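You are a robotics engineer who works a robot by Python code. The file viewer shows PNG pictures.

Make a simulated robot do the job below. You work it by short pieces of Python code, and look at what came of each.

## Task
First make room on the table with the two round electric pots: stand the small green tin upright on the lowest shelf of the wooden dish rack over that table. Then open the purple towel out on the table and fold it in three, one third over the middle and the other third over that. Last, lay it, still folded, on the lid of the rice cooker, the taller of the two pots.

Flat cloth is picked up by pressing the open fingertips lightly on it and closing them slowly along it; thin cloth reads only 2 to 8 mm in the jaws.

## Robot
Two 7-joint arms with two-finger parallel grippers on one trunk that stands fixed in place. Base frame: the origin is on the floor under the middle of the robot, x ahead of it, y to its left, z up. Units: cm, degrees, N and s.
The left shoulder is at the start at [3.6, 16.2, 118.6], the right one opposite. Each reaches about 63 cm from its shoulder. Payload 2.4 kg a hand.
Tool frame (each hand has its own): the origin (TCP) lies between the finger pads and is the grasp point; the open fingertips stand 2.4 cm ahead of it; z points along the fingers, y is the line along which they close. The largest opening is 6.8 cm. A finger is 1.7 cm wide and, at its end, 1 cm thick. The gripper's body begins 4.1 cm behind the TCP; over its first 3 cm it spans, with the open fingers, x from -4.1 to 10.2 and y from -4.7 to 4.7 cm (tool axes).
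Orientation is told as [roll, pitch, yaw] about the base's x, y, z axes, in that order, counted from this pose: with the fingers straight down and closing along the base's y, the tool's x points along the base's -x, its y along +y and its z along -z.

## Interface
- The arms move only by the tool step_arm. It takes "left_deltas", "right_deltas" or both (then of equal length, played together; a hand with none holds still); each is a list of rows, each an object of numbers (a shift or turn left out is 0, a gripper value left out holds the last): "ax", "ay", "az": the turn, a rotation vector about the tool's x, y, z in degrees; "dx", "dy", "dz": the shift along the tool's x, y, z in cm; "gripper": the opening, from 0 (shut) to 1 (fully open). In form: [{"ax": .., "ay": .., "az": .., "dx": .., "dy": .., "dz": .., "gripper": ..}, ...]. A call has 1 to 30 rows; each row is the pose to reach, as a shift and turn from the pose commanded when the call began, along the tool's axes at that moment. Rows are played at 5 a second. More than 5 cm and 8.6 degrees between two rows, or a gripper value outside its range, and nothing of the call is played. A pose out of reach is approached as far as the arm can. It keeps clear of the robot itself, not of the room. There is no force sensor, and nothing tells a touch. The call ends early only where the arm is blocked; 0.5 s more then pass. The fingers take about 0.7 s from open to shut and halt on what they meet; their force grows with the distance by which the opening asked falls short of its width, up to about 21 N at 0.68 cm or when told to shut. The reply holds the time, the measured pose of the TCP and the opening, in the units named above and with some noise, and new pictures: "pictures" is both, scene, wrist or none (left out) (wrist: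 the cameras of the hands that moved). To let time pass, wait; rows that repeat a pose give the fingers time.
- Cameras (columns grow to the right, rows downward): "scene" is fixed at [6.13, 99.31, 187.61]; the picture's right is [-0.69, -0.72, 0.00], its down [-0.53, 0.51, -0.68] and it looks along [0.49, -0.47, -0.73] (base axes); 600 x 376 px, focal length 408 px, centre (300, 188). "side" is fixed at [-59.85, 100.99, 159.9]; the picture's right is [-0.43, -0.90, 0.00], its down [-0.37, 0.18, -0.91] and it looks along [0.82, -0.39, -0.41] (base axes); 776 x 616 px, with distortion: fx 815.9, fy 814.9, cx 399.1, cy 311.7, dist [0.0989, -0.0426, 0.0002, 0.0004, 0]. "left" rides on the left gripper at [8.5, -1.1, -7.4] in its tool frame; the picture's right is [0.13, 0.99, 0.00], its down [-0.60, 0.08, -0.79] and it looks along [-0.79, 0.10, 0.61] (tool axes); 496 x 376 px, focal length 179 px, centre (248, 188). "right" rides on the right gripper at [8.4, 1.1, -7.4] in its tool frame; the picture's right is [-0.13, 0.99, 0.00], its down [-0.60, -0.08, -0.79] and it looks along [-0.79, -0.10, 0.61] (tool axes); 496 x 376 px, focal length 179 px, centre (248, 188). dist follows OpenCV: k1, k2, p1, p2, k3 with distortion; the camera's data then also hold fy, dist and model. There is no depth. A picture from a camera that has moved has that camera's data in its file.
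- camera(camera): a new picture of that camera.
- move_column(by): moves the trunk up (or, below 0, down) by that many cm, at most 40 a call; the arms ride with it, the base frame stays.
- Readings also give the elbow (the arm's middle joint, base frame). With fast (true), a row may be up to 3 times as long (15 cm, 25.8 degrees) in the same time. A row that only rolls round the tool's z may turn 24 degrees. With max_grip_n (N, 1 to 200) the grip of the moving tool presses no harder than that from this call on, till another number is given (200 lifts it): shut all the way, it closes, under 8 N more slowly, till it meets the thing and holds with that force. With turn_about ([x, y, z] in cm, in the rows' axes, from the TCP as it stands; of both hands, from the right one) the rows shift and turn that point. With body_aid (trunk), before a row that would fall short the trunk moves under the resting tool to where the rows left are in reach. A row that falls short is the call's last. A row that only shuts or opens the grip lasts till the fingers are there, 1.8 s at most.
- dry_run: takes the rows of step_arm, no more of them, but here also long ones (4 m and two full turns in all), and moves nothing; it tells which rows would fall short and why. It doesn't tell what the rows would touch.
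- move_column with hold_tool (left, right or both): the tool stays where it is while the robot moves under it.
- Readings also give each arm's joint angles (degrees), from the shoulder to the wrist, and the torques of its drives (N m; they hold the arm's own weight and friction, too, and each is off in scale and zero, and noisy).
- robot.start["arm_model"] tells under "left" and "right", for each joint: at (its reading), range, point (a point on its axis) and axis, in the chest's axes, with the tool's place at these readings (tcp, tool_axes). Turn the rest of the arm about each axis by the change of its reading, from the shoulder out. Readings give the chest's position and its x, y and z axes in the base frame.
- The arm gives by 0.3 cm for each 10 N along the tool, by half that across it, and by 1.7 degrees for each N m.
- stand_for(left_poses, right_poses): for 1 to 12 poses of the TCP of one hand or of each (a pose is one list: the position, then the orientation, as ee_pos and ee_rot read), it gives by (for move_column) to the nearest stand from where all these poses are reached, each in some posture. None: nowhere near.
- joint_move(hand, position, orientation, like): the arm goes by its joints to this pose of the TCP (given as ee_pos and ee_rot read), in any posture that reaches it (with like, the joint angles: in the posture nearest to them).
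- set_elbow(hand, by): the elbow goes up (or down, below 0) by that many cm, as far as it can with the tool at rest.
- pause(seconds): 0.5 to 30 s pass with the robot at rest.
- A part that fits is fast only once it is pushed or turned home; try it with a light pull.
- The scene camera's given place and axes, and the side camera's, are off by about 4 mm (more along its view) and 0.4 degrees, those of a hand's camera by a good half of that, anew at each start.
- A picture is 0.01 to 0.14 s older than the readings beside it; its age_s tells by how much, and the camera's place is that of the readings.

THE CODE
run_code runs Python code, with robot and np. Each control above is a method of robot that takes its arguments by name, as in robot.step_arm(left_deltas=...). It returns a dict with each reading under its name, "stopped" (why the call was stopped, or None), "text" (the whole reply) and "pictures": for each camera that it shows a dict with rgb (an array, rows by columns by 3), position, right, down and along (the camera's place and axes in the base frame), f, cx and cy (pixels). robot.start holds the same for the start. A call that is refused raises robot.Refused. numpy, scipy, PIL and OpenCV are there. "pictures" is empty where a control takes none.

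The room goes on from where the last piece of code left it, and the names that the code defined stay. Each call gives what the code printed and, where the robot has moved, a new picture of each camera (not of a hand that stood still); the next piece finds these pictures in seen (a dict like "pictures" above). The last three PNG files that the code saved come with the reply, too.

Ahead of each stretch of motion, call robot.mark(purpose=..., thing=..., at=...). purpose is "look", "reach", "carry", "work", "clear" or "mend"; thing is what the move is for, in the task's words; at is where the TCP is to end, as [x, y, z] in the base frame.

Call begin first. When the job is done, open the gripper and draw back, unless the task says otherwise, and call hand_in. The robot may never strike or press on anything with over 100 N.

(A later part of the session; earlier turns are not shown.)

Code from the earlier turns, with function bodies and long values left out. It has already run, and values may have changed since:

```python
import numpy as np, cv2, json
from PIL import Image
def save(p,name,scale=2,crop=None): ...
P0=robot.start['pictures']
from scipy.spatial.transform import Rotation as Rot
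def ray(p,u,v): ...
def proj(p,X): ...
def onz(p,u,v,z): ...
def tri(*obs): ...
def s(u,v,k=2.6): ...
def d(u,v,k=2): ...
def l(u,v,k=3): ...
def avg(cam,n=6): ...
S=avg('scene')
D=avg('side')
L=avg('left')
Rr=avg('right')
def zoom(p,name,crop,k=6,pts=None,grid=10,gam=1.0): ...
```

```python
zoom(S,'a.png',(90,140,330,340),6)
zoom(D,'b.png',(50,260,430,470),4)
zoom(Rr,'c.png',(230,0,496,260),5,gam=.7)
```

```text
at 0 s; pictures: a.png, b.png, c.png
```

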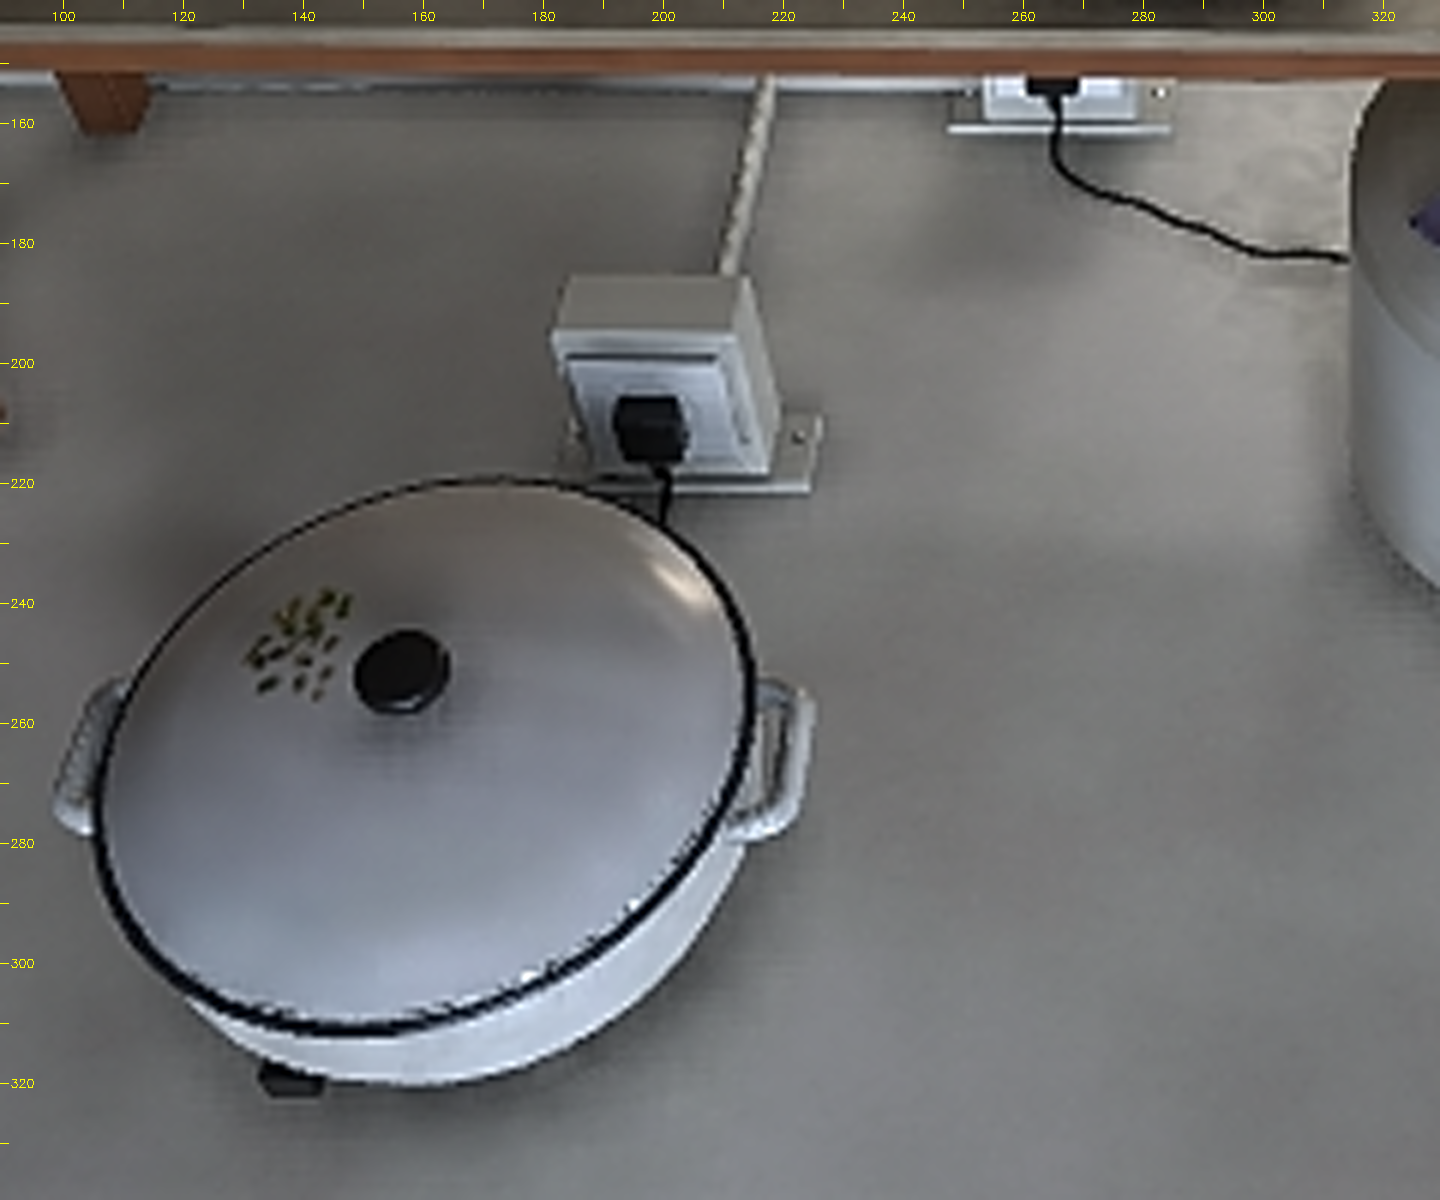

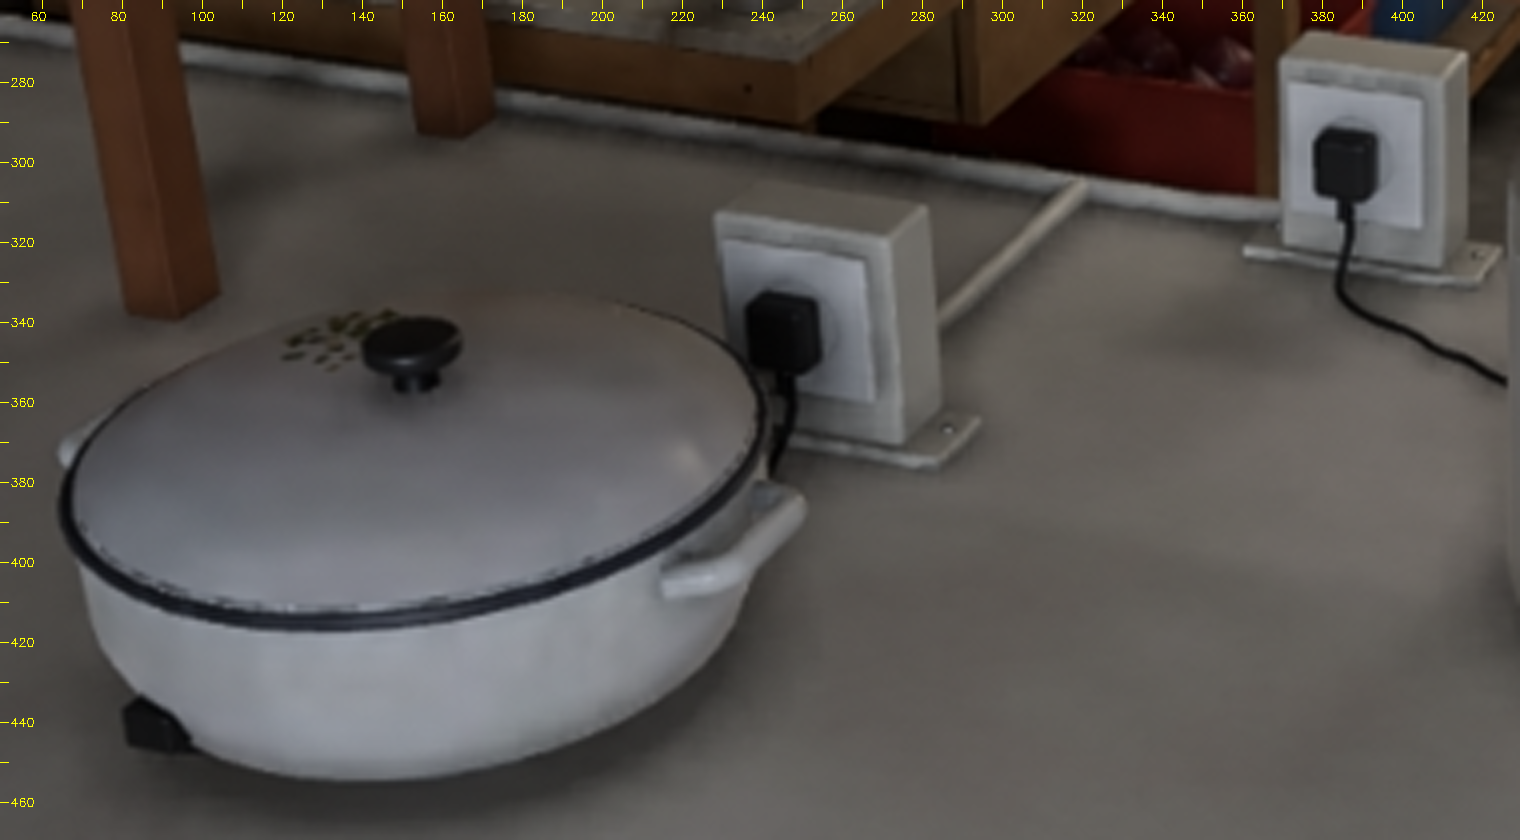

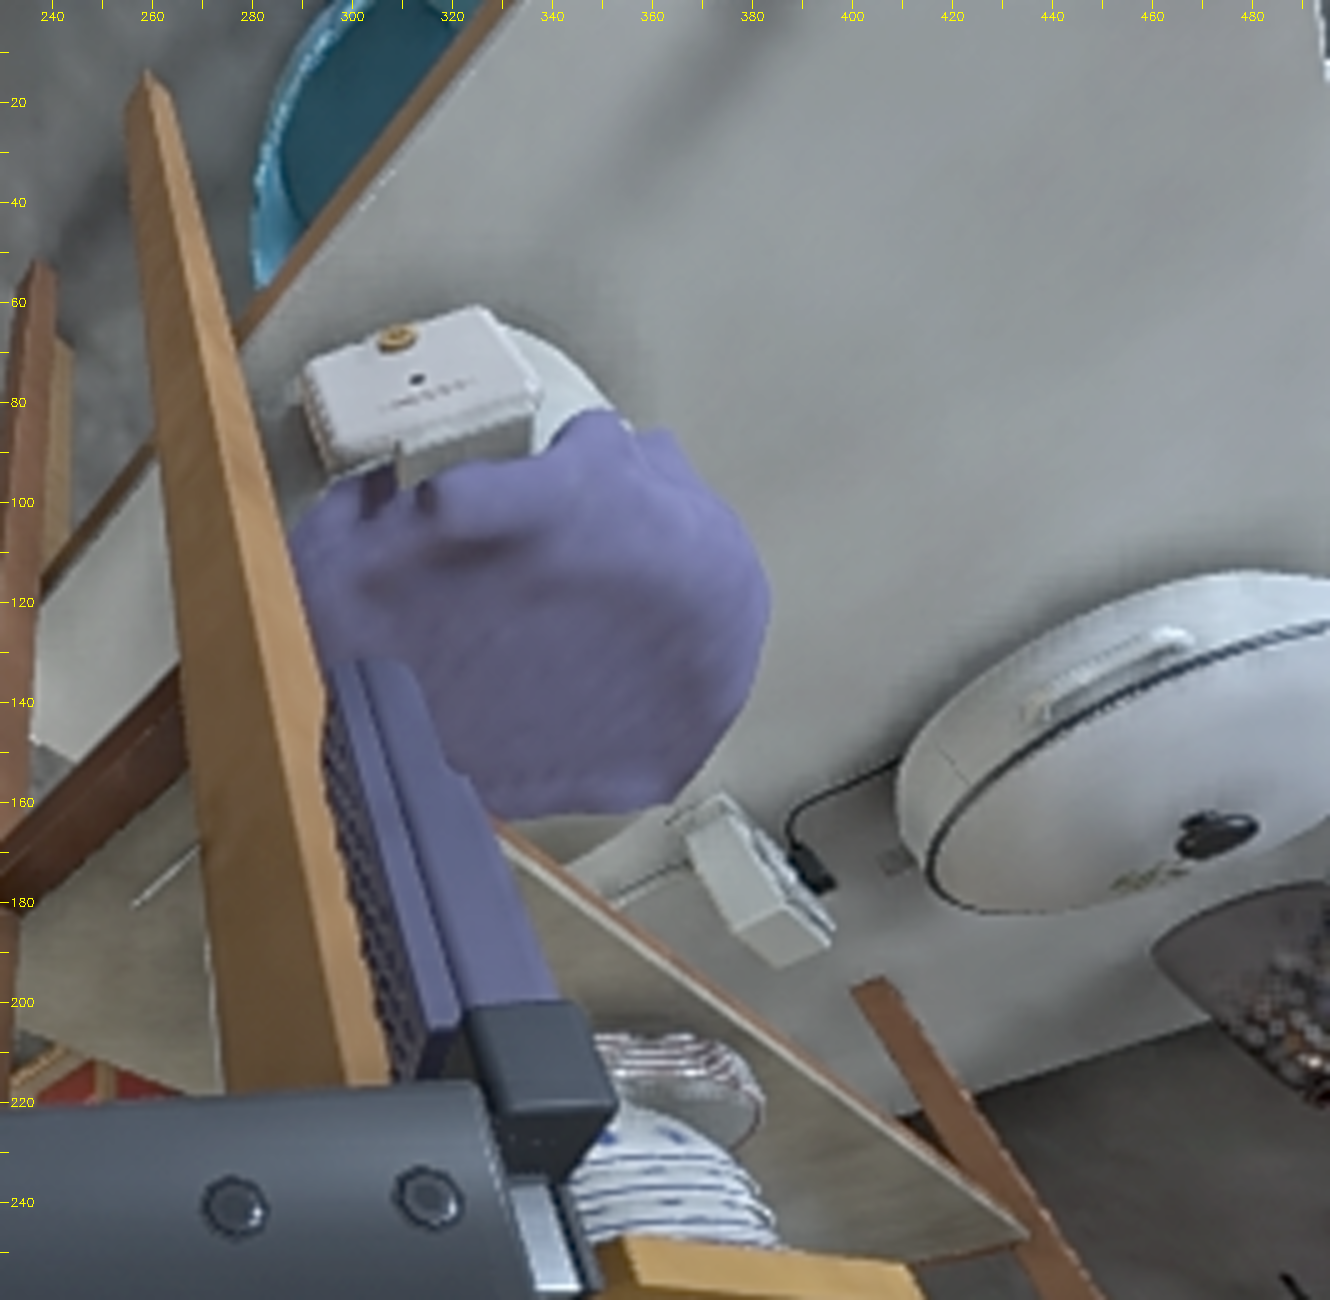

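```python
zoom(S,'a.png',(220,30,480,200),6,gam=.8)
zoom(D,'b.png',(330,100,680,400),4,gam=.8)
zoom(S,'c.png',(440,0,600,220),6,gam=.7)
```

```text
at 0 s; pictures: a.png, b.png, c.png
```

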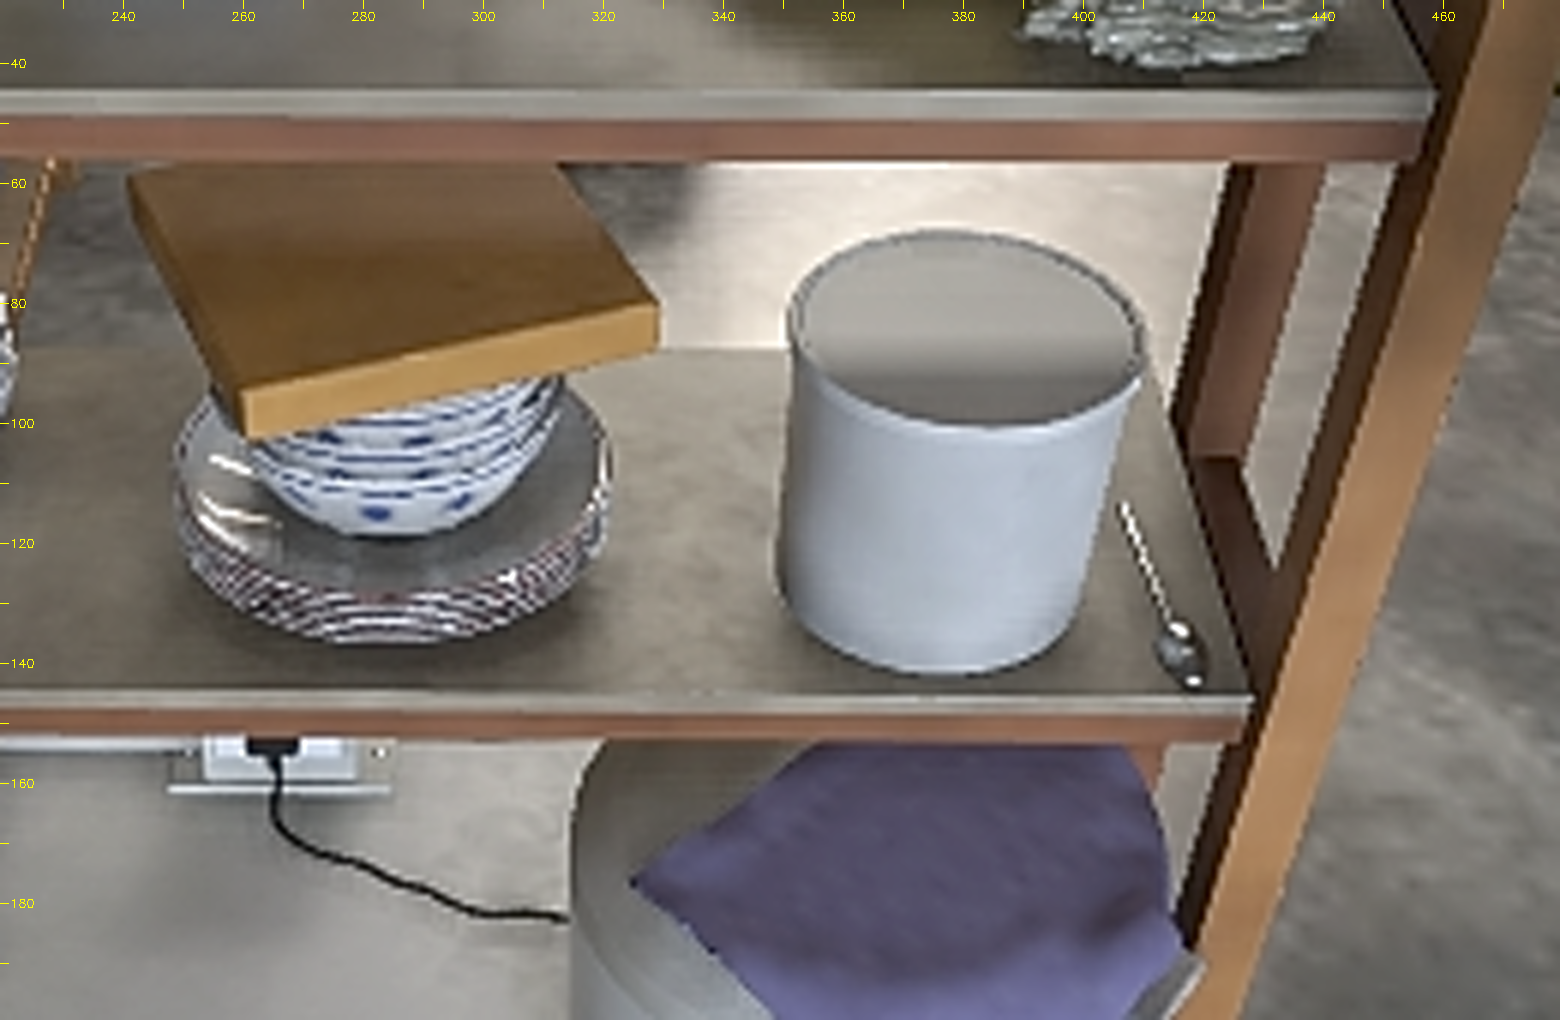

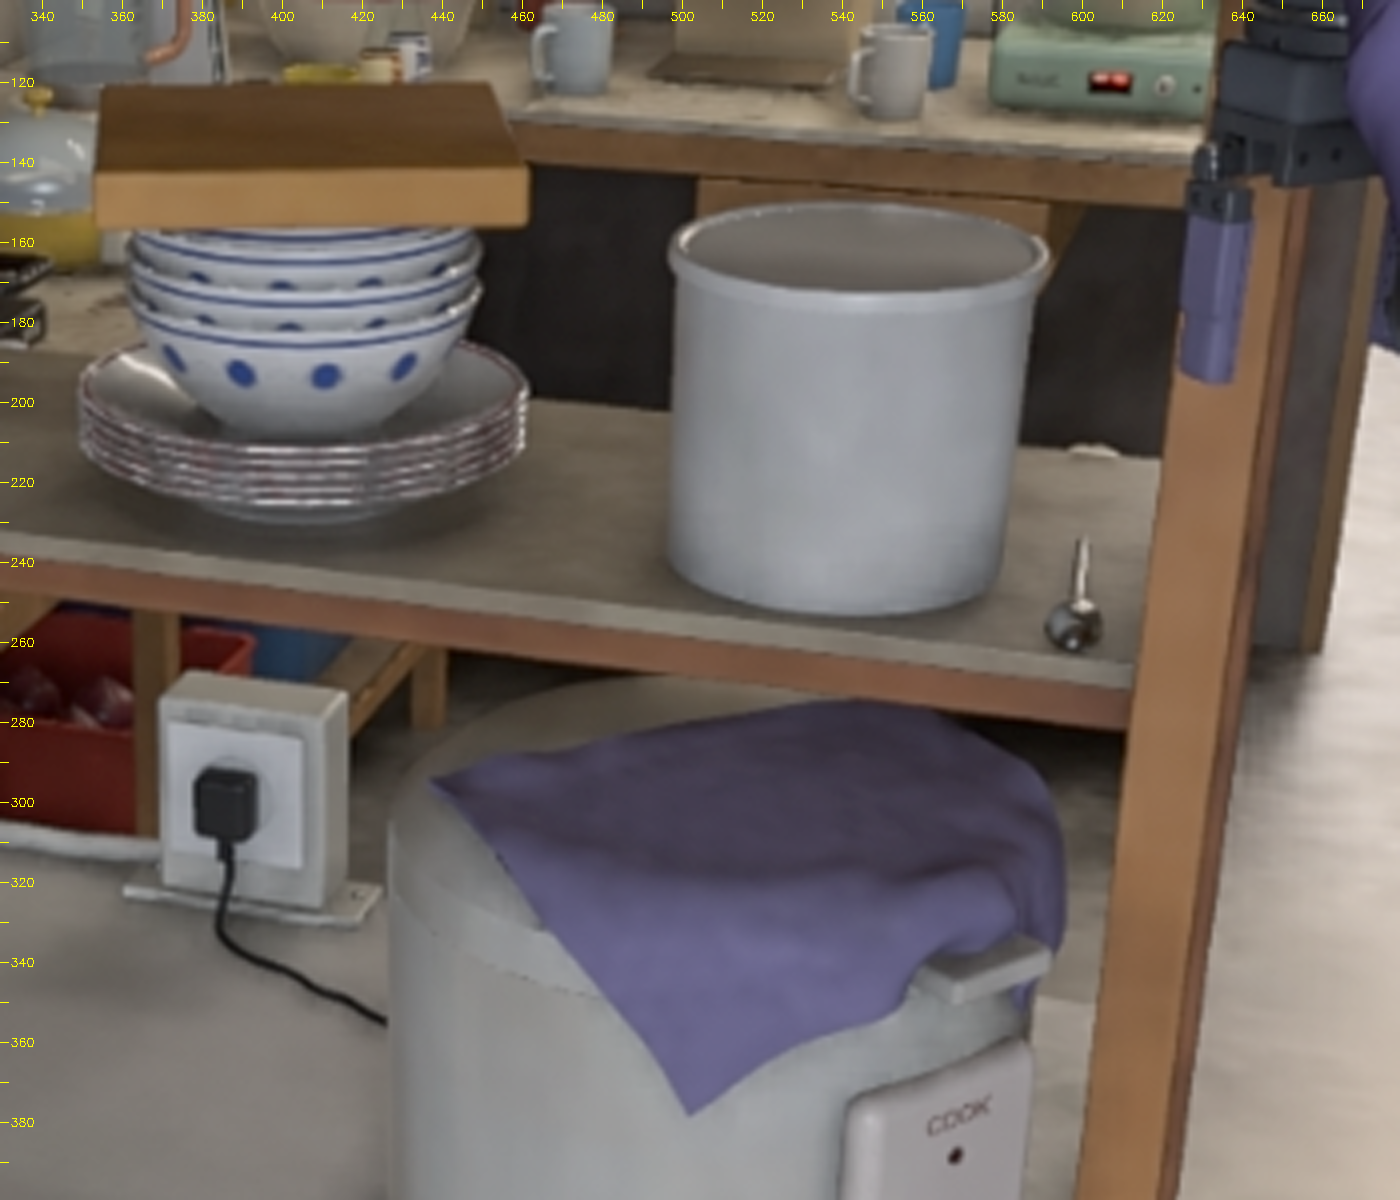

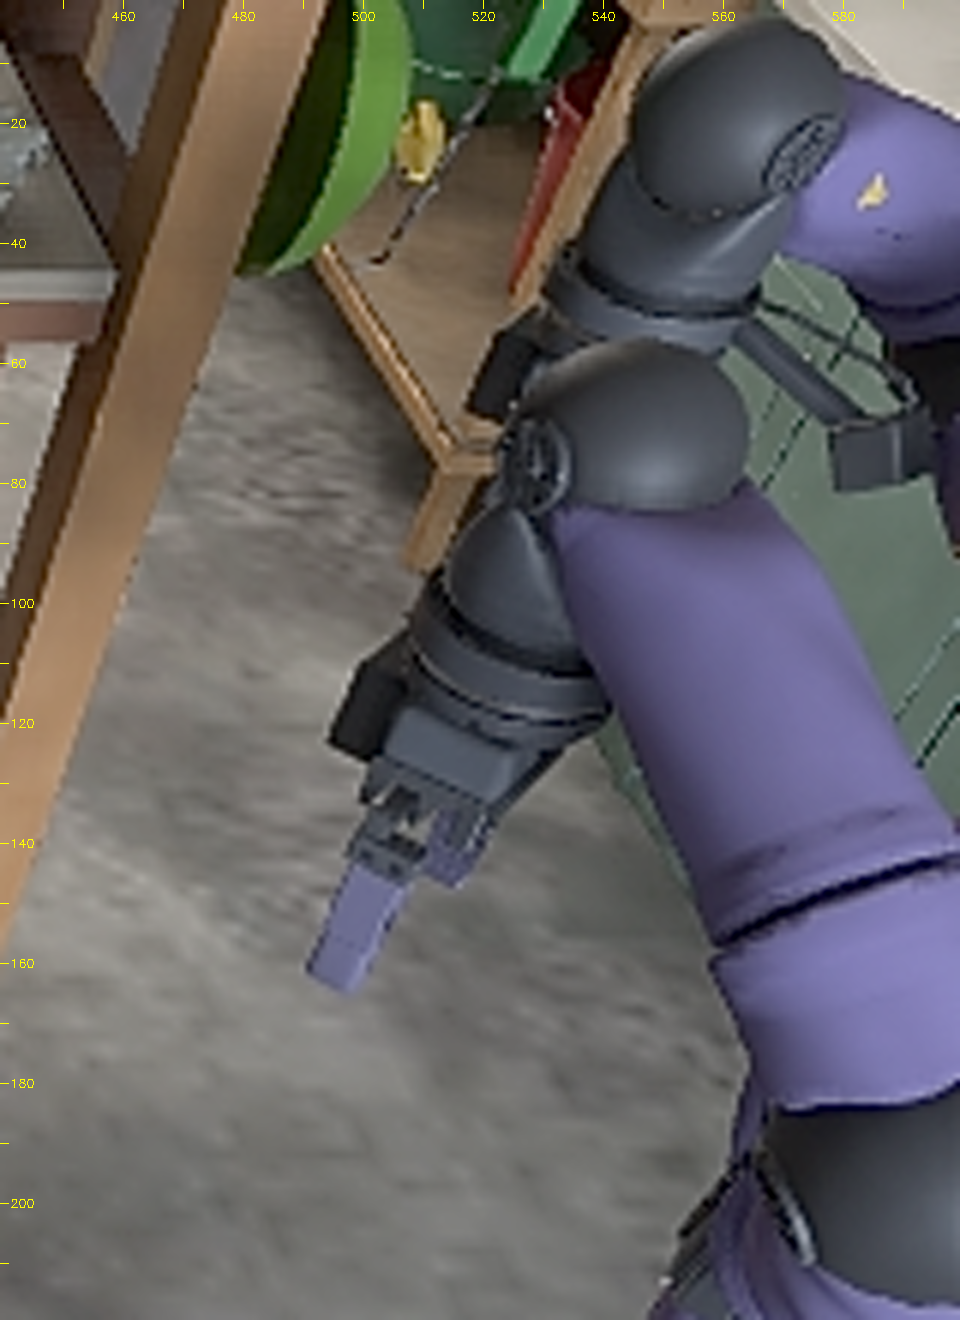

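```python
from scipy.optimize import least_squares
def Z(x0,y0,k): return lambda X,Y:(X/k+x0,Y/k+y0)
sA,sB,sC,sE=Z(300,200,7),Z(220,30,6),Z(90,140,6),Z(440,0,6)
dA,dB,dC,dF=Z(420,420,6),Z(330,100,4),Z(50,260,4),Z(0,0,2)
lA,rA=Z(180,0,6),Z(230,0,5); sF=Z(0,0,2.6)
OBS={
'tin':[('S',sA(730,738)),('D',dA(564,541)),('L',lA(803,234))],
'tcorner':[('S',sA(932,1019)),('D',dA(787,1033))],
'hole':[('S',sA(811,1060)),('D',dA(610,1117))],
'twlow':[('S',sA(531,170)),('D',dB(691,1116)),('L',lA(503,759)),('R',rA(671,431))],
'twleft':[('S',sB(630,882)),('D',dB(428,779)),('L',lA(503,1126)),('R',rA(668,803))],
'button':[('S',sA(718,175)),('D',dF(1134,827)),('L',lA(273,588)),('R',rA(396,338))],
'led':[('S',sA(739,96)),('D',dB(955,1156)),('L',lA(266,641)),('R',rA(417,379))],
'bFL':[('S',sB(245,393)),('D',dB(95,172))],
'bFR':[('S',sB(659,298)),('D',dB(529,167))],
'bFRb':[('S',sB(659,346)),('D',dB(529,224))],
'spoon':[('S',sB(1122,503)),('D',dB(1084,538)),('R',rA(133,907))],
'scr2':[('S',sB(381,751)),('D',dB(360,894))],
'knob':[('S',sC(402,668)),('D',dC(411,340)),('L',lA(1052,1228)),('R',rA(1218,838))],
's1FL':[('S',sC(552,333)),('D',dC(715,212)),('R',rA(833,941))],
's1FR':[('S',sC(735,334)),('D',dC(889,237)),('R',rA(795,903)),('L',lA(703,1237))],
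's1BR':[('S',sC(750,276)),('D',dC(929,205)),('R',rA(735,932)),('L',lA(660,1255))],
'scr1':[('S',sC(799,436)),('D',dC(949,428))],
'postB':[('S',sC(138,134)),('D',dC(462,138))],
'postF':[('S',sF(226,563)),('D',dC(177,320))],
'foot':[('L',lA(233,165)),('R',rA(148,70))],
'shelfL':[('S',sF(127,376)),('D',dF(157,404)),('R',rA(1029,1236))],
'ftip':[('S',sE(328,982)),('D',dB(1207,381))],
}
CAM={'S':S,'D':D,'L':L,'R':Rr}
def corr(p,x):
    q=dict(p);M=np.stack([p['right'],p['down'],p['along']],1)
    M2=M@Rot.from_rotvec(np.radians(x[3:6])).as_matrix()
    q['position']=np.array(p['position'])+M@x[:3];q['right'],q['down'],q['along']=M2.T
    return q
names=list(OBS);cn=['S','D','L','R']
X0=np.array([tri(*[(CAM[c],*uv) for c,uv in OBS[n]])[0] for n in names])
sig={'S':[.3,.3,.5,.3,.3,.3],'D':[.3,.3,.5,.3,.3,.3],'L':[.15,.15,.25,.2,.2,.2],'R':[.15,.15,.25,.2,.2,.2]}
def res(x):
    cs={c:corr(CAM[c],x[6*i:6*i+6]) for i,c in enumerate(cn)}
    X=x[24:].reshape(-1,3);r=[]
    for n,Xi in zip(names,X):
        for c,uv in OBS[n]: r+=list((proj(cs[c],Xi)[0]-uv)/.5)
    for i,c in enumerate(cn): r+=list(x[6*i:6*i+6]/sig[c])
    g=dict(zip(names,X))
    r+=list((g['ftip']-[21.57,29.0,128.85])/.2)
    r+=[(g['postB'][2]-g['tcorner'][2])/.15,(g['postF'][2]-g['tcorner'][2])/.15,(g['scr1'][2]-g['scr2'][2])/.15,(g['scr1'][2]-.7-g['tcorner'][2])/.4]
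    return np.array(r)
sol=least_squares(res,np.r_[np.zeros(24),X0.ravel()],loss='soft_l1')
CX={c:sol.x[6*i:6*i+6] for i,c in enumerate(cn)}
print(CX)
G=dict(zip(names,sol.x[24:].reshape(-1,3)))
cs={c:corr(CAM[c],CX[c]) for c in cn}
for n in names: print(n,G[n],[(c,(proj(cs[c],G[n])[0]-uv).round(1)) for c,uv in OBS[n]])
```

```text
{'S': array([-0.01,  0.22, -0.67, -0.25,  0.16,  0.52]), 'D': array([ 0.05, -0.09, -0.06, -0.19, -0.03, -0.05]), 'L': array([-0.07,  0.01,  0.01,  0.22, -0.09, -0.04]), 'R': array([ 0.36,  0.01,  0.16, -0.01, -0.01,  0.01])}
tin [23.86 41.87 80.39] [('S', array([-0.1,  0.3])), ('D', array([ 0.2, -0. ])), ('L', array([0. , 0.2]))]
tcorner [12.06 43.   75.05] [('S', array([0. , 0.3])), ('D', array([ 0. , -0.2]))]
hole [14.8  45.89 71.19] [('S', array([ 0.1, -0.1])), ('D', array([-0.1,  0. ]))]
twlow [43.59 32.21 90.83] [('S', array([-0.1, -0.1])), ('D', array([-0.2, -0.2])), ('L', array([-0.1, -0.2])), ('R', array([-0.1, -0.4]))]
twleft [61.99 35.4  99.86] [('S', array([-0.1, -0.3])), ('D', array([0.2, 0.5])), ('L', array([-0.1,  0.3])), ('R', array([0.3, 0.1]))]
button [40.85 19.95 82.14] [('S', array([ 0.2, -0.7])), ('D', array([0. , 0.4])), ('L', array([-0.1,  0. ])), ('R', array([0.5, 0.2]))]
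led [41.01 19.94 87.19] [('S', array([-0.3,  0.5])), ('D', array([ 0.1, -0.1])), ('L', array([-0.3,  0. ])), ('R', array([0.2, 0.1]))]
bFL [ 77.32  45.02 125.79] [('S', array([-0.1,  0.1])), ('D', array([ 0.1, -0.1]))]
bFR [ 69.85  26.71 125.76] [('S', array([-0.,  0.])), ('D', array([ 0., -0.]))]
bFRb [ 69.81  26.61 123.14] [('S', array([-0.1,  0.1])), ('D', array([ 0.1, -0.1]))]
spoon [ 57.74   2.59 108.04] [('S', array([-0.1, -0.1])), ('D', array([0.1, 0.1])), ('R', array([0.1, 0.1]))]
scr2 [97.27 20.93 75.87] [('S', array([ 0.1, -0.2])), ('D', array([-0.1,  0.2]))]
knob [79.65 84.29 92.08] [('S', array([-0.1,  0.1])), ('D', array([0.1, 0.1])), ('L', array([-0. ,  0.8])), ('R', array([ 0., -0.]))]
s1FL [95.82 66.53 88.28] [('S', array([0. , 0.4])), ('D', array([ 0., -0.])), ('R', array([-0.1,  0.5]))]
s1FR [88.64 59.43 88.52] [('S', array([0.3, 0.2])), ('D', array([-0.2, -0.3])), ('R', array([-0.9,  0.2])), ('L', array([ 0.9, -0.7]))]
s1BR [91.97 56.2  88.31] [('S', array([-0.1, -0.2])), ('D', array([-0.1, -0.3])), ('R', array([-0. , -0.8])), ('L', array([-0. , -1.1]))]
scr1 [90.17 56.39 75.85] [('S', array([-0.1,  0.1])), ('D', array([ 0.1, -0.1]))]
postB [142.38  71.97  75.1 ] [('S', array([-0.2, -0.2])), ('D', array([0.1, 0.4]))]
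postF [122.98  91.58  75.05] [('S', array([ 0., -0.])), ('D', array([-0.,  0.]))]
foot [40.96  9.27 -2.32] [('L', array([-0. , -0.2])), ('R', array([0.1, 0.2]))]
shelfL [123.48  89.89 107.49] [('S', array([ 0.4, -0.3])), ('D', array([-0.4, -0.1])), ('R', array([-0. , -0.7]))]
ftip [ 21.5   28.68 128.84] [('S', array([ 0.2, -0. ])), ('D', array([-0.3,  0. ]))]
at 0 s; pictures: none, as the robot has not moved
```

```python
Sc,Dc,Lc,Rc=[cs[c] for c in cn]
ZT=75.05
def topview(p,z,xr=(0,130),yr=(-20,110),k=10,name=None,gam=.8,step=10):
    # picture: up = +x, left = +y
    xs=np.arange(xr[1],xr[0],-1/k);ys=np.arange(yr[1],yr[0],-1/k)
    XX,YY=np.meshgrid(xs,ys,indexing='ij')
    P=np.stack([XX.ravel(),YY.ravel(),np.full(XX.size,z)],1)
    uv=(proj(p,P)-.5).astype(np.float32)
    uv[((P-p['position'])@p['along'])<=0]=-10
    im=cv2.remap(p['rgb'],uv[:,0].reshape(XX.shape),uv[:,1].reshape(XX.shape),cv2.INTER_CUBIC)
    im=(255*(im/255.)**gam).astype(np.uint8)
    ov=im.copy()
    for x in range(int(np.ceil(xr[0]/step)*step),int(xr[1]),step):
        Y=int((xr[1]-x)*k);cv2.line(ov,(0,Y),(im.shape[1],Y),(255,255,0),1)
    for y in range(int(np.ceil(yr[0]/step)*step),int(yr[1]),step):
        X=int((yr[1]-y)*k);cv2.line(ov,(X,0),(X,im.shape[0]),(255,255,0),1)
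    im=cv2.addWeighted(im,.7,ov,.3,0)
    for x in range(int(np.ceil(xr[0]/step)*step),int(xr[1]),step):
        cv2.putText(im,'x%d'%x,(2,int((xr[1]-x)*k)-2),0,.45,(255,255,0),1)
    for y in range(int(np.ceil(yr[0]/step)*step),int(yr[1]),step):
        cv2.putText(im,'y%d'%y,(int((yr[1]-y)*k)+2,12),0,.45,(255,255,0),1)
    if name: Image.fromarray(im).save(name)
    return im
topview(Sc,ZT,name='a.png')
topview(Sc,107.5,xr=(30,140),yr=(-20,100),name='b.png')
print('front edge',onz(Sc,*sF(210,889),ZT),onz(Sc,*sA(0,1013),ZT),onz(Sc,*sA(932,1019),ZT))
print('side edge',onz(Sc,*sA(785,295),ZT),onz(Dc,*dA(1000,180),ZT), onz(Lc,*lA(145,548),ZT),onz(Lc,*lA(712,0),ZT))
print('shelf edge',onz(Sc,*sB(1252,695),107.5),onz(Sc,*sB(0,689),107.5),onz(Dc,*dB(1134,665),107.5),onz(Dc,*dB(0,533),107.5))
# cooker bottom circle
pts=[onz(Sc,*sA(*q),76) for q in [(125,175),(200,262),(300,315),(420,335),(540,315),(620,280)]]+[onz(Dc,*dA(*q),76) for q in [(105,0),(200,70),(380,130),(560,150),(740,130),(880,75),(945,10)]]
pts=np.array(pts);print(pts)
def circ(P):
    A=np.c_[2*P[:,:2],np.ones(len(P))];x=np.linalg.lstsq(A,(P[:,:2]**2).sum(1),rcond=None)[0];return x[:2],np.sqrt(x[2]+x[0]**2+x[1]**2)
for z in [75,76,77,78]:
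    a=np.array([onz(Sc,*sA(*q),z) for q in [(125,175),(200,262),(300,315),(420,335),(540,315),(620,280)]]);b=np.array([onz(Dc,*dA(*q),z) for q in [(105,0),(200,70),(380,130),(560,150),(740,130),(880,75),(945,10)]])
    print(z,circ(a),circ(b))
```

```text
front edge [ 81.14 112.56  75.05] [37.94 69.19 75.05] [12.12 42.93 75.05]
side edge [36.55 18.46 75.05] [38.43 16.72 75.05] [42.98 12.21 75.05] [18.06 36.68 75.05]
shelf edge [ 44.49   9.98 107.5 ] [ 87.8   53.69 107.5 ] [ 44.63  10.09 107.5 ] [ 82.24  48.47 107.5 ]
[[63.   36.4  76.  ]
 [56.87 37.56 76.  ]
 [51.51 36.41 76.  ]
 [46.84 33.23 76.  ]
 [43.64 28.33 76.  ]
 [42.25 24.04 76.  ]
 [57.39 37.22 76.  ]
 [52.57 36.43 76.  ]
 [47.35 33.07 76.  ]
 [44.14 28.7  76.  ]
 [42.76 23.16 76.  ]
 [43.48 17.51 76.  ]
 [45.69 13.42 76.  ]]
75 (array([57.84, 21.74]), np.float64(15.242221761022426)) (array([59.04, 21.39]), np.float64(15.09983718654521))
76 (array([57.38, 22.43]), np.float64(15.107281297669545)) (array([57.64, 22.33]), np.float64(14.922198753924764))
77 (array([56.92, 23.12]), np.float64(14.972340834316316)) (array([56.24, 23.26]), np.float64(14.744560321302355))
78 (array([56.46, 23.81]), np.float64(14.837400370963385)) (array([54.84, 24.2 ]), np.float64(14.566921888703027))
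at 0 s; pictures: a.png, b.png
```

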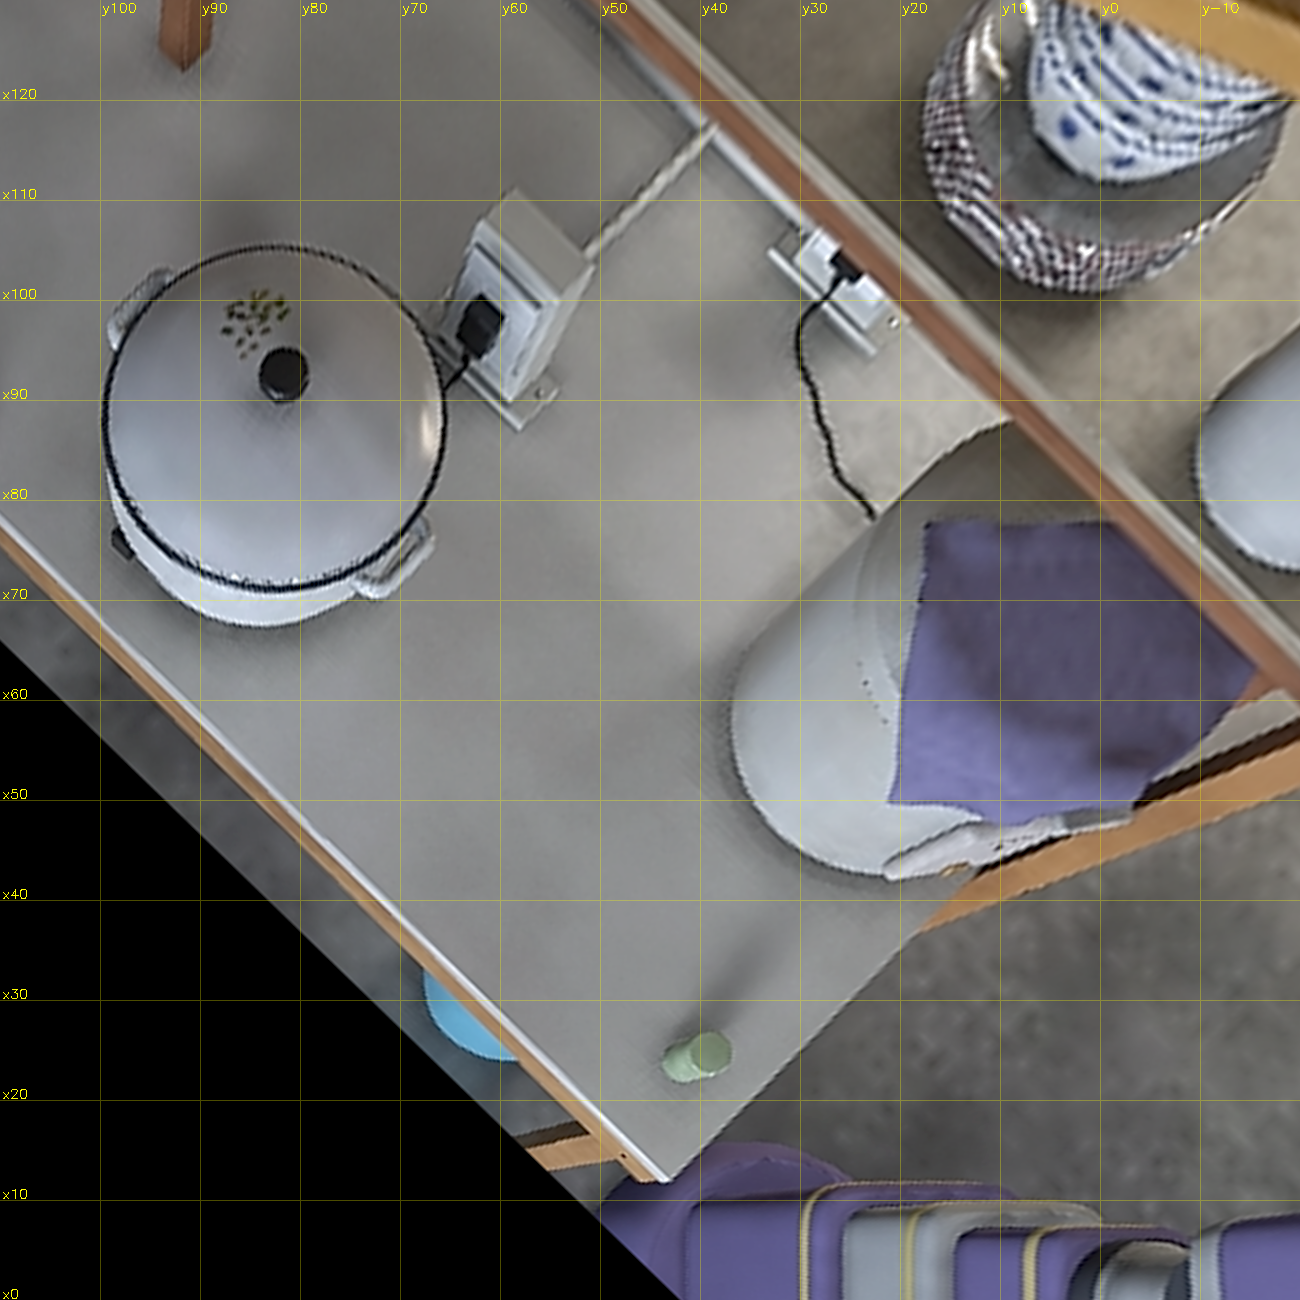

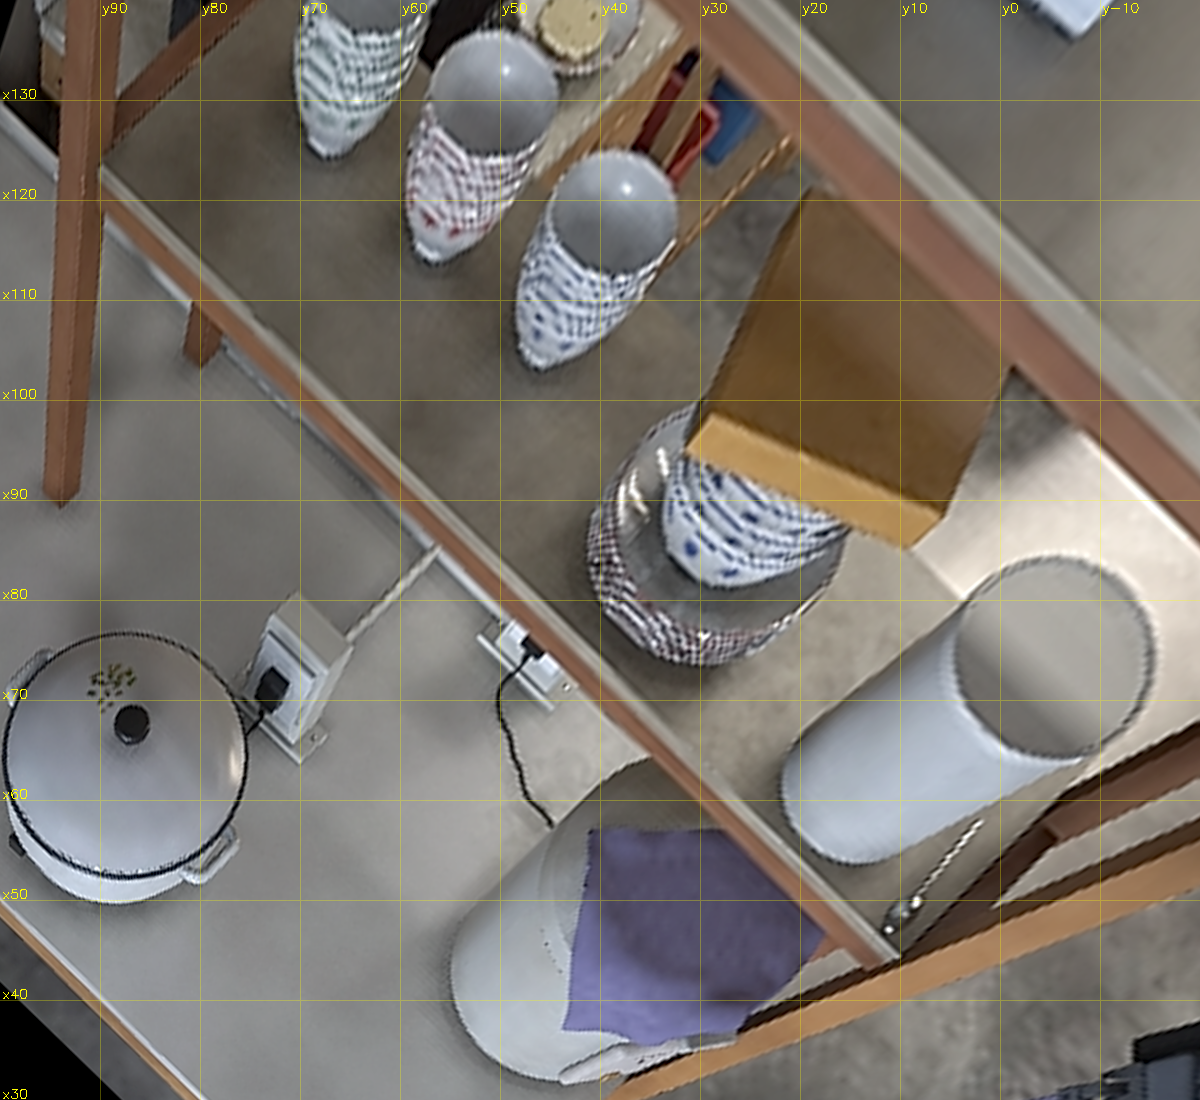

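```python
R0=np.diag([-1.,1.,-1.])
def rpy2R(r): return Rot.from_euler('xyz',r,degrees=True).as_matrix()@R0
def R2rpy(R): return Rot.from_matrix(R@R0.T).as_euler('xyz',degrees=True)
def ori(az,tilt,roll=0):
    # fingers point down, tilted by 'tilt' toward azimuth az; camera side (tool +x) toward the rear/below for roll=0; roll about tool z
    return Rot.from_euler('z',az,degrees=True).as_matrix()@Rot.from_euler('y',-tilt,degrees=True).as_matrix()@R0@Rot.from_euler('z',roll,degrees=True).as_matrix()
print(ori(0,90),ori(0,90,180))
def sf(p,R,hand='left'):
    r=robot.stand_for(**{hand+'_poses':[[float(v) for v in list(p)+list(R2rpy(R))]]})
    return r
r=sf([65,26,112],ori(10,85,180));print(r)
for p,R in [([65,26,112],ori(10,85,0)),([65,26,112],ori(10,70,180)),([65,26,112],ori(0,60,180)),([24,42,78],ori(50,0)),([24,42,78],ori(50,60,180)),([40,55,77.4],ori(45,0)),([45,65,77.4],ori(45,0)),([50,50,77.4],ori(45,0)),([60,50,77.4],ori(45,0)),([50,28,102],ori(0,0)),([58,32,102],ori(0,0))]:
    print(p,R2rpy(R),sf(p,R)['text'])
for p,R in [([24,42,78],ori(70,30)),([30,35,78],ori(60,30)),([40,45,78],ori(60,30)),([45,20,100],ori(40,30))]:
    print('right',p,R2rpy(R),sf(p,R,'right')['text'])
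```

```text
[[-0.  0.  1.]
 [ 0.  1.  0.]
 [-1.  0. -0.]] [[ 0.  0.  1.]
 [ 0. -1.  0.]
 [ 1.  0. -0.]]
{'stopped': None, 'text': 'by: None', 'by': None, 'pictures': {}}
[65, 26, 112] [  0. -85.  10.] by: None
[65, 26, 112] [   0.   70. -170.] by: None
[65, 26, 112] [  0.  60. 180.] by: None
[24, 42, 78] [ 0.  0. 50.] by: -10.0
[24, 42, 78] [   0.   60. -130.] by: 0.0
[40, 55, 77.4] [ 0.  0. 45.] by: None
[45, 65, 77.4] [ 0.  0. 45.] by: None
[50, 50, 77.4] [ 0.  0. 45.] by: None
[60, 50, 77.4] [ 0.  0. 45.] by: None
[50, 28, 102] [0. 0. 0.] by: None
[58, 32, 102] [0. 0. 0.] by: None
right [24, 42, 78] [  0. -30.  70.] by: None
right [30, 35, 78] [  0. -30.  60.] by: None
right [40, 45, 78] [  0. -30.  60.] by: None
right [45, 20, 100] [  0. -30.  40.] by: None
at 0 s; pictures: scene, side
```

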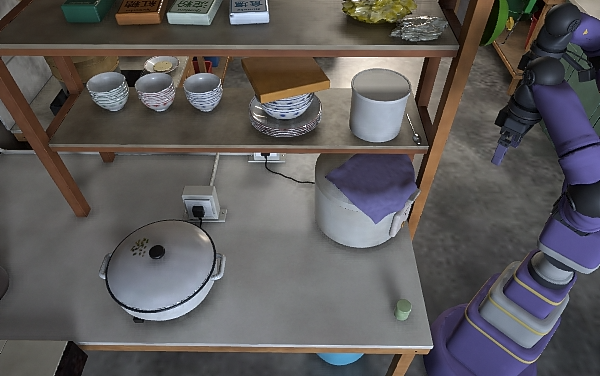

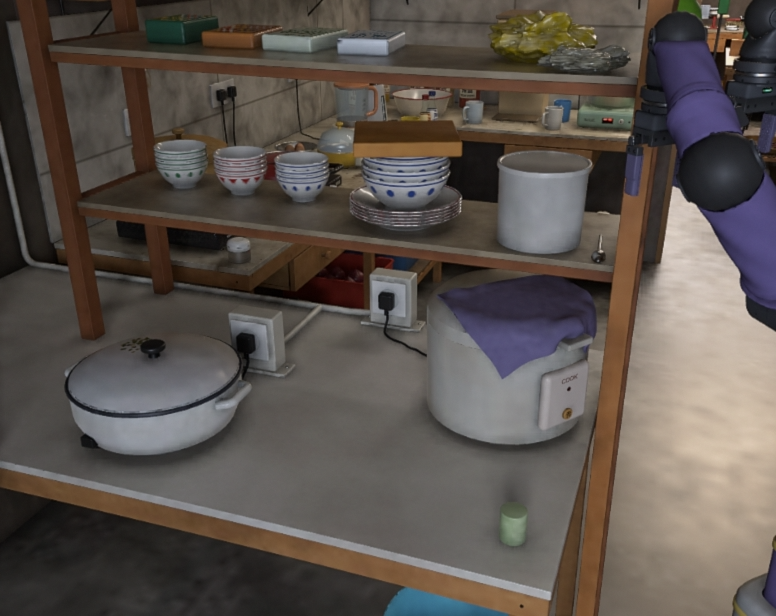

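```python
import time
t=time.time()
def maxr(az,z,tilt,roll,lo=30,hi=80,hand='left',c=(3.6,16.2),azt=None):
    best=None
    for i in range(7):
        m=(lo+hi)/2
        p=[c[0]+m*np.cos(np.radians(az)),c[1]+m*np.sin(np.radians(az)),z]
        b=sf(p,ori(az if azt is None else azt,tilt,roll),hand)['by']
        if b is None: hi=m
        else: lo=m;best=(round(m,1),np.round(p,1),b)
    return best
for z in [78,90,101,111,125]:
    for tilt in [0,45,88]:
        print(z,tilt,maxr(8,z,tilt,180 if tilt else 0),maxr(50,z,tilt,180 if tilt else 0))
print(time.time()-t)
```

```text
78 0 (48.4, array([51.5, 22.9, 78. ]), -30.0) (46.4, array([33.4, 51.7, 78. ]), -30.0)
78 45 (61.6, array([64.6, 24.8, 78. ]), -40.0) (58.5, array([41.2, 61. , 78. ]), -30.0)
78 88 (67.9, array([70.8, 25.6, 78. ]), -40.0) (65.2, array([45.5, 66.1, 78. ]), -40.0)
90 0 (46.0, array([49.2, 22.6, 90. ]), -20.0) (44.8, array([32.4, 50.6, 90. ]), -20.0)
90 45 (58.5, array([61.5, 24.3, 90. ]), -30.0) (57.3, array([40.5, 60.1, 90. ]), -20.0)
90 88 (66.3, array([69.3, 25.4, 90. ]), -40.0) (63.6, array([44.5, 64.9, 90. ]), -30.0)
101 0 (44.1, array([ 47.2,  22.3, 101. ]), -10.0) (43.7, array([ 31.7,  49.7, 101. ]), 0.0)
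101 45 (56.6, array([ 59.6,  24.1, 101. ]), -10.0) (56.2, array([ 39.7,  59.2, 101. ]), -10.0)
101 88 (63.2, array([ 66.2,  25. , 101. ]), -20.0) (62.0, array([ 43.5,  63.7, 101. ]), -20.0)
111 0 (42.9, array([ 46.1,  22.2, 111. ]), 0.0) (43.3, array([ 31.4,  49.4, 111. ]), 10.0)
111 45 (55.4, array([ 58.5,  23.9, 111. ]), 0.0) (55.4, array([ 39.2,  58.6, 111. ]), 0.0)
111 88 (61.6, array([ 64.6,  24.8, 111. ]), -10.0) (60.9, array([ 42.7,  62.8, 111. ]), -10.0)
125 0 (42.5, array([ 45.7,  22.1, 125. ]), 20.0) (42.9, array([ 31.2,  49.1, 125. ]), 20.0)
125 45 (54.2, array([ 57.3,  23.7, 125. ]), 20.0) (54.6, array([ 38.7,  58. , 125. ]), 20.0)
125 88 (59.7, array([ 62.7,  24.5, 125. ]), 0.0) (59.7, array([ 42. ,  61.9, 125. ]), 0.0)
38.99784517288208
at 0 s; pictures: scene, side
```

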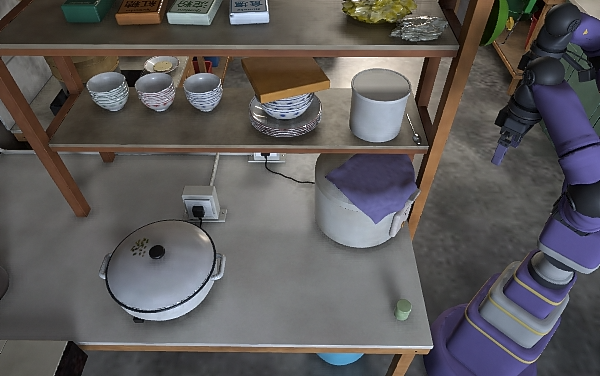

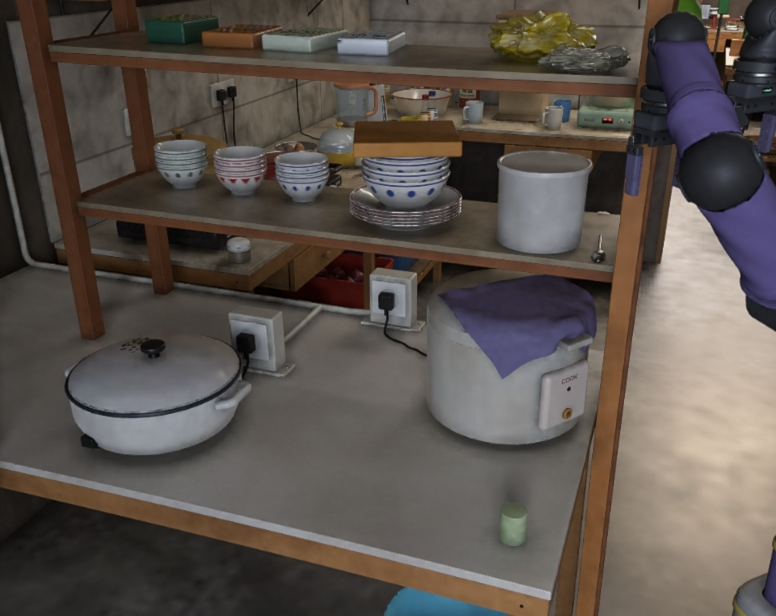

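```python
AM=robot.start['arm_model']
def fk(q,hand='left',full=False):
    m=AM[hand];R=np.eye(3);t=np.zeros(3);pts=[]
    for i in range(7):
        a=np.array(m['axis'][i]);a=a/np.linalg.norm(a);p=np.array(m['point'][i])
        pts.append(R@p+t)
        Ri=Rot.from_rotvec(a*np.radians(q[i]-m['at'][i])).as_matrix()
        t=R@(p-Ri@p)+t;R=R@Ri
    T=R@np.array(m['tcp'])+t;A=R@np.array(m['tool_axes']).T
    return (T,A,np.array(pts)) if full else (T,A)
st=robot.start
CP=np.array(st['chest position']);CA=np.array(st['chest axes']).T
T,A=fk(st['left_joint angles']);print(CA@T+CP,R2rpy(CA@A))
for e in [2,5,10,15,20,30,45,60]:
    q=np.array(AM['left']['at']);q[3]=e;q[5]=0
    T,A,pts=fk(q,full=True);print(e,np.linalg.norm(pts[5]-pts[1]),np.linalg.norm(T-pts[1]))
def rel(p0,Rb,p,R,g=None):
    dv=Rb.T@(np.array(p,float)-p0);rv=np.degrees(Rot.from_matrix(Rb.T@R).as_rotvec())
    r=dict(dx=float(dv[0]),dy=float(dv[1]),dz=float(dv[2]),ax=float(rv[0]),ay=float(rv[1]),az=float(rv[2]))
    if g is not None: r['gripper']=float(g)
    return r
p0=np.array(st['left_ee_pos']);Rb=rpy2R(st['left_ee_rot'])
for x in [62,64,66,68]:
    r=robot.dry_run(left_deltas=[rel(p0,Rb,[40,30,125],ori(10,45,0)),rel(p0,Rb,[x,27,112],ori(10,85,0))]);print(x,r)
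```

```text
[ 21.14  24.46 131.29] [ 0.06 -0.21 -0.07]
2 46.092739078941264 62.68993489903454
5 46.19311445683019 62.77970227264009
10 46.29014062381797 62.83893955924824
15 46.29918787532263 62.78511597879786
20 46.220238908988826 62.618350884044
30 45.7991242903253 61.947727970861926
45 44.51670180244408 60.112163628584916
60 42.473978009372495 57.31573072865698
62 {'stopped': None, 'text': 'left hand would fall short: row 2 (row 2: joint 1, 5 at its end (1 is at the shoulder); short by 4.3 cm and 7.0 degrees; another posture of the arm reaches the last pose; with body_aid the robot looks for a place from which the rows are in reach)', 'left hand would fall short': 'row 2 (row 2: joint 1, 5 at its end (1 is at the shoulder); short by 4.3 cm and 7.0 degrees; another posture of the arm reaches the last pose; with body_aid the robot looks for a place from which the rows are in reach)', 'pictures': {}}
64 {'stopped': None, 'text': 'left hand would fall short: row 2 (row 2: joint 1, 5 at its end (1 is at the shoulder); short by 4.5 cm and 7.0 degrees; another posture of the arm reaches the last pose; with body_aid the robot looks for a place from which the rows are in reach)', 'left hand would fall short': 'row 2 (row 2: joint 1, 5 at its end (1 is at the shoulder); short by 4.5 cm and 7.0 degrees; another posture of the arm reaches the last pose; with body_aid the robot looks for a place from which the rows are in reach)', 'pictures': {}}
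66 {'stopped': None, 'text': 'left hand would fall short: row 2 (row 2: joint 1, 2 at its end (1 is at the shoulder); short by 5.4 cm and 8.0 degrees; the last pose is in reach with the trunk moved by -5.0 cm; with body_aid the robot looks for a place from which the rows are in reach)', 'left hand would fall short': 'row 2 (row 2: joint 1, 2 at its end (1 is at the shoulder); short by 5.4 cm and 8.0 degrees; the last pose is in reach with the trunk moved by -5.0 cm; with body_aid the robot looks for a place from which the rows are in reach)', 'pictures': {}}
68 {'stopped': None, 'text': 'left hand would fall short: row 2 (row 2: joint 1, 2 at its end (1 is at the shoulder); short by 7.3 cm and 10.0 degrees; no clear posture reaches the last pose from here; with body_aid the robot looks for a place from which the rows are in reach)', 'left hand would fall short': 'row 2 (row 2: joint 1, 2 at its end (1 is at the shoulder); short by 7.3 cm and 10.0 degrees; no clear posture reaches the last pose from here; with body_aid the robot looks for a place from which the rows are in reach)', 'pictures': {}}
at 0 s; pictures: scene, side
```

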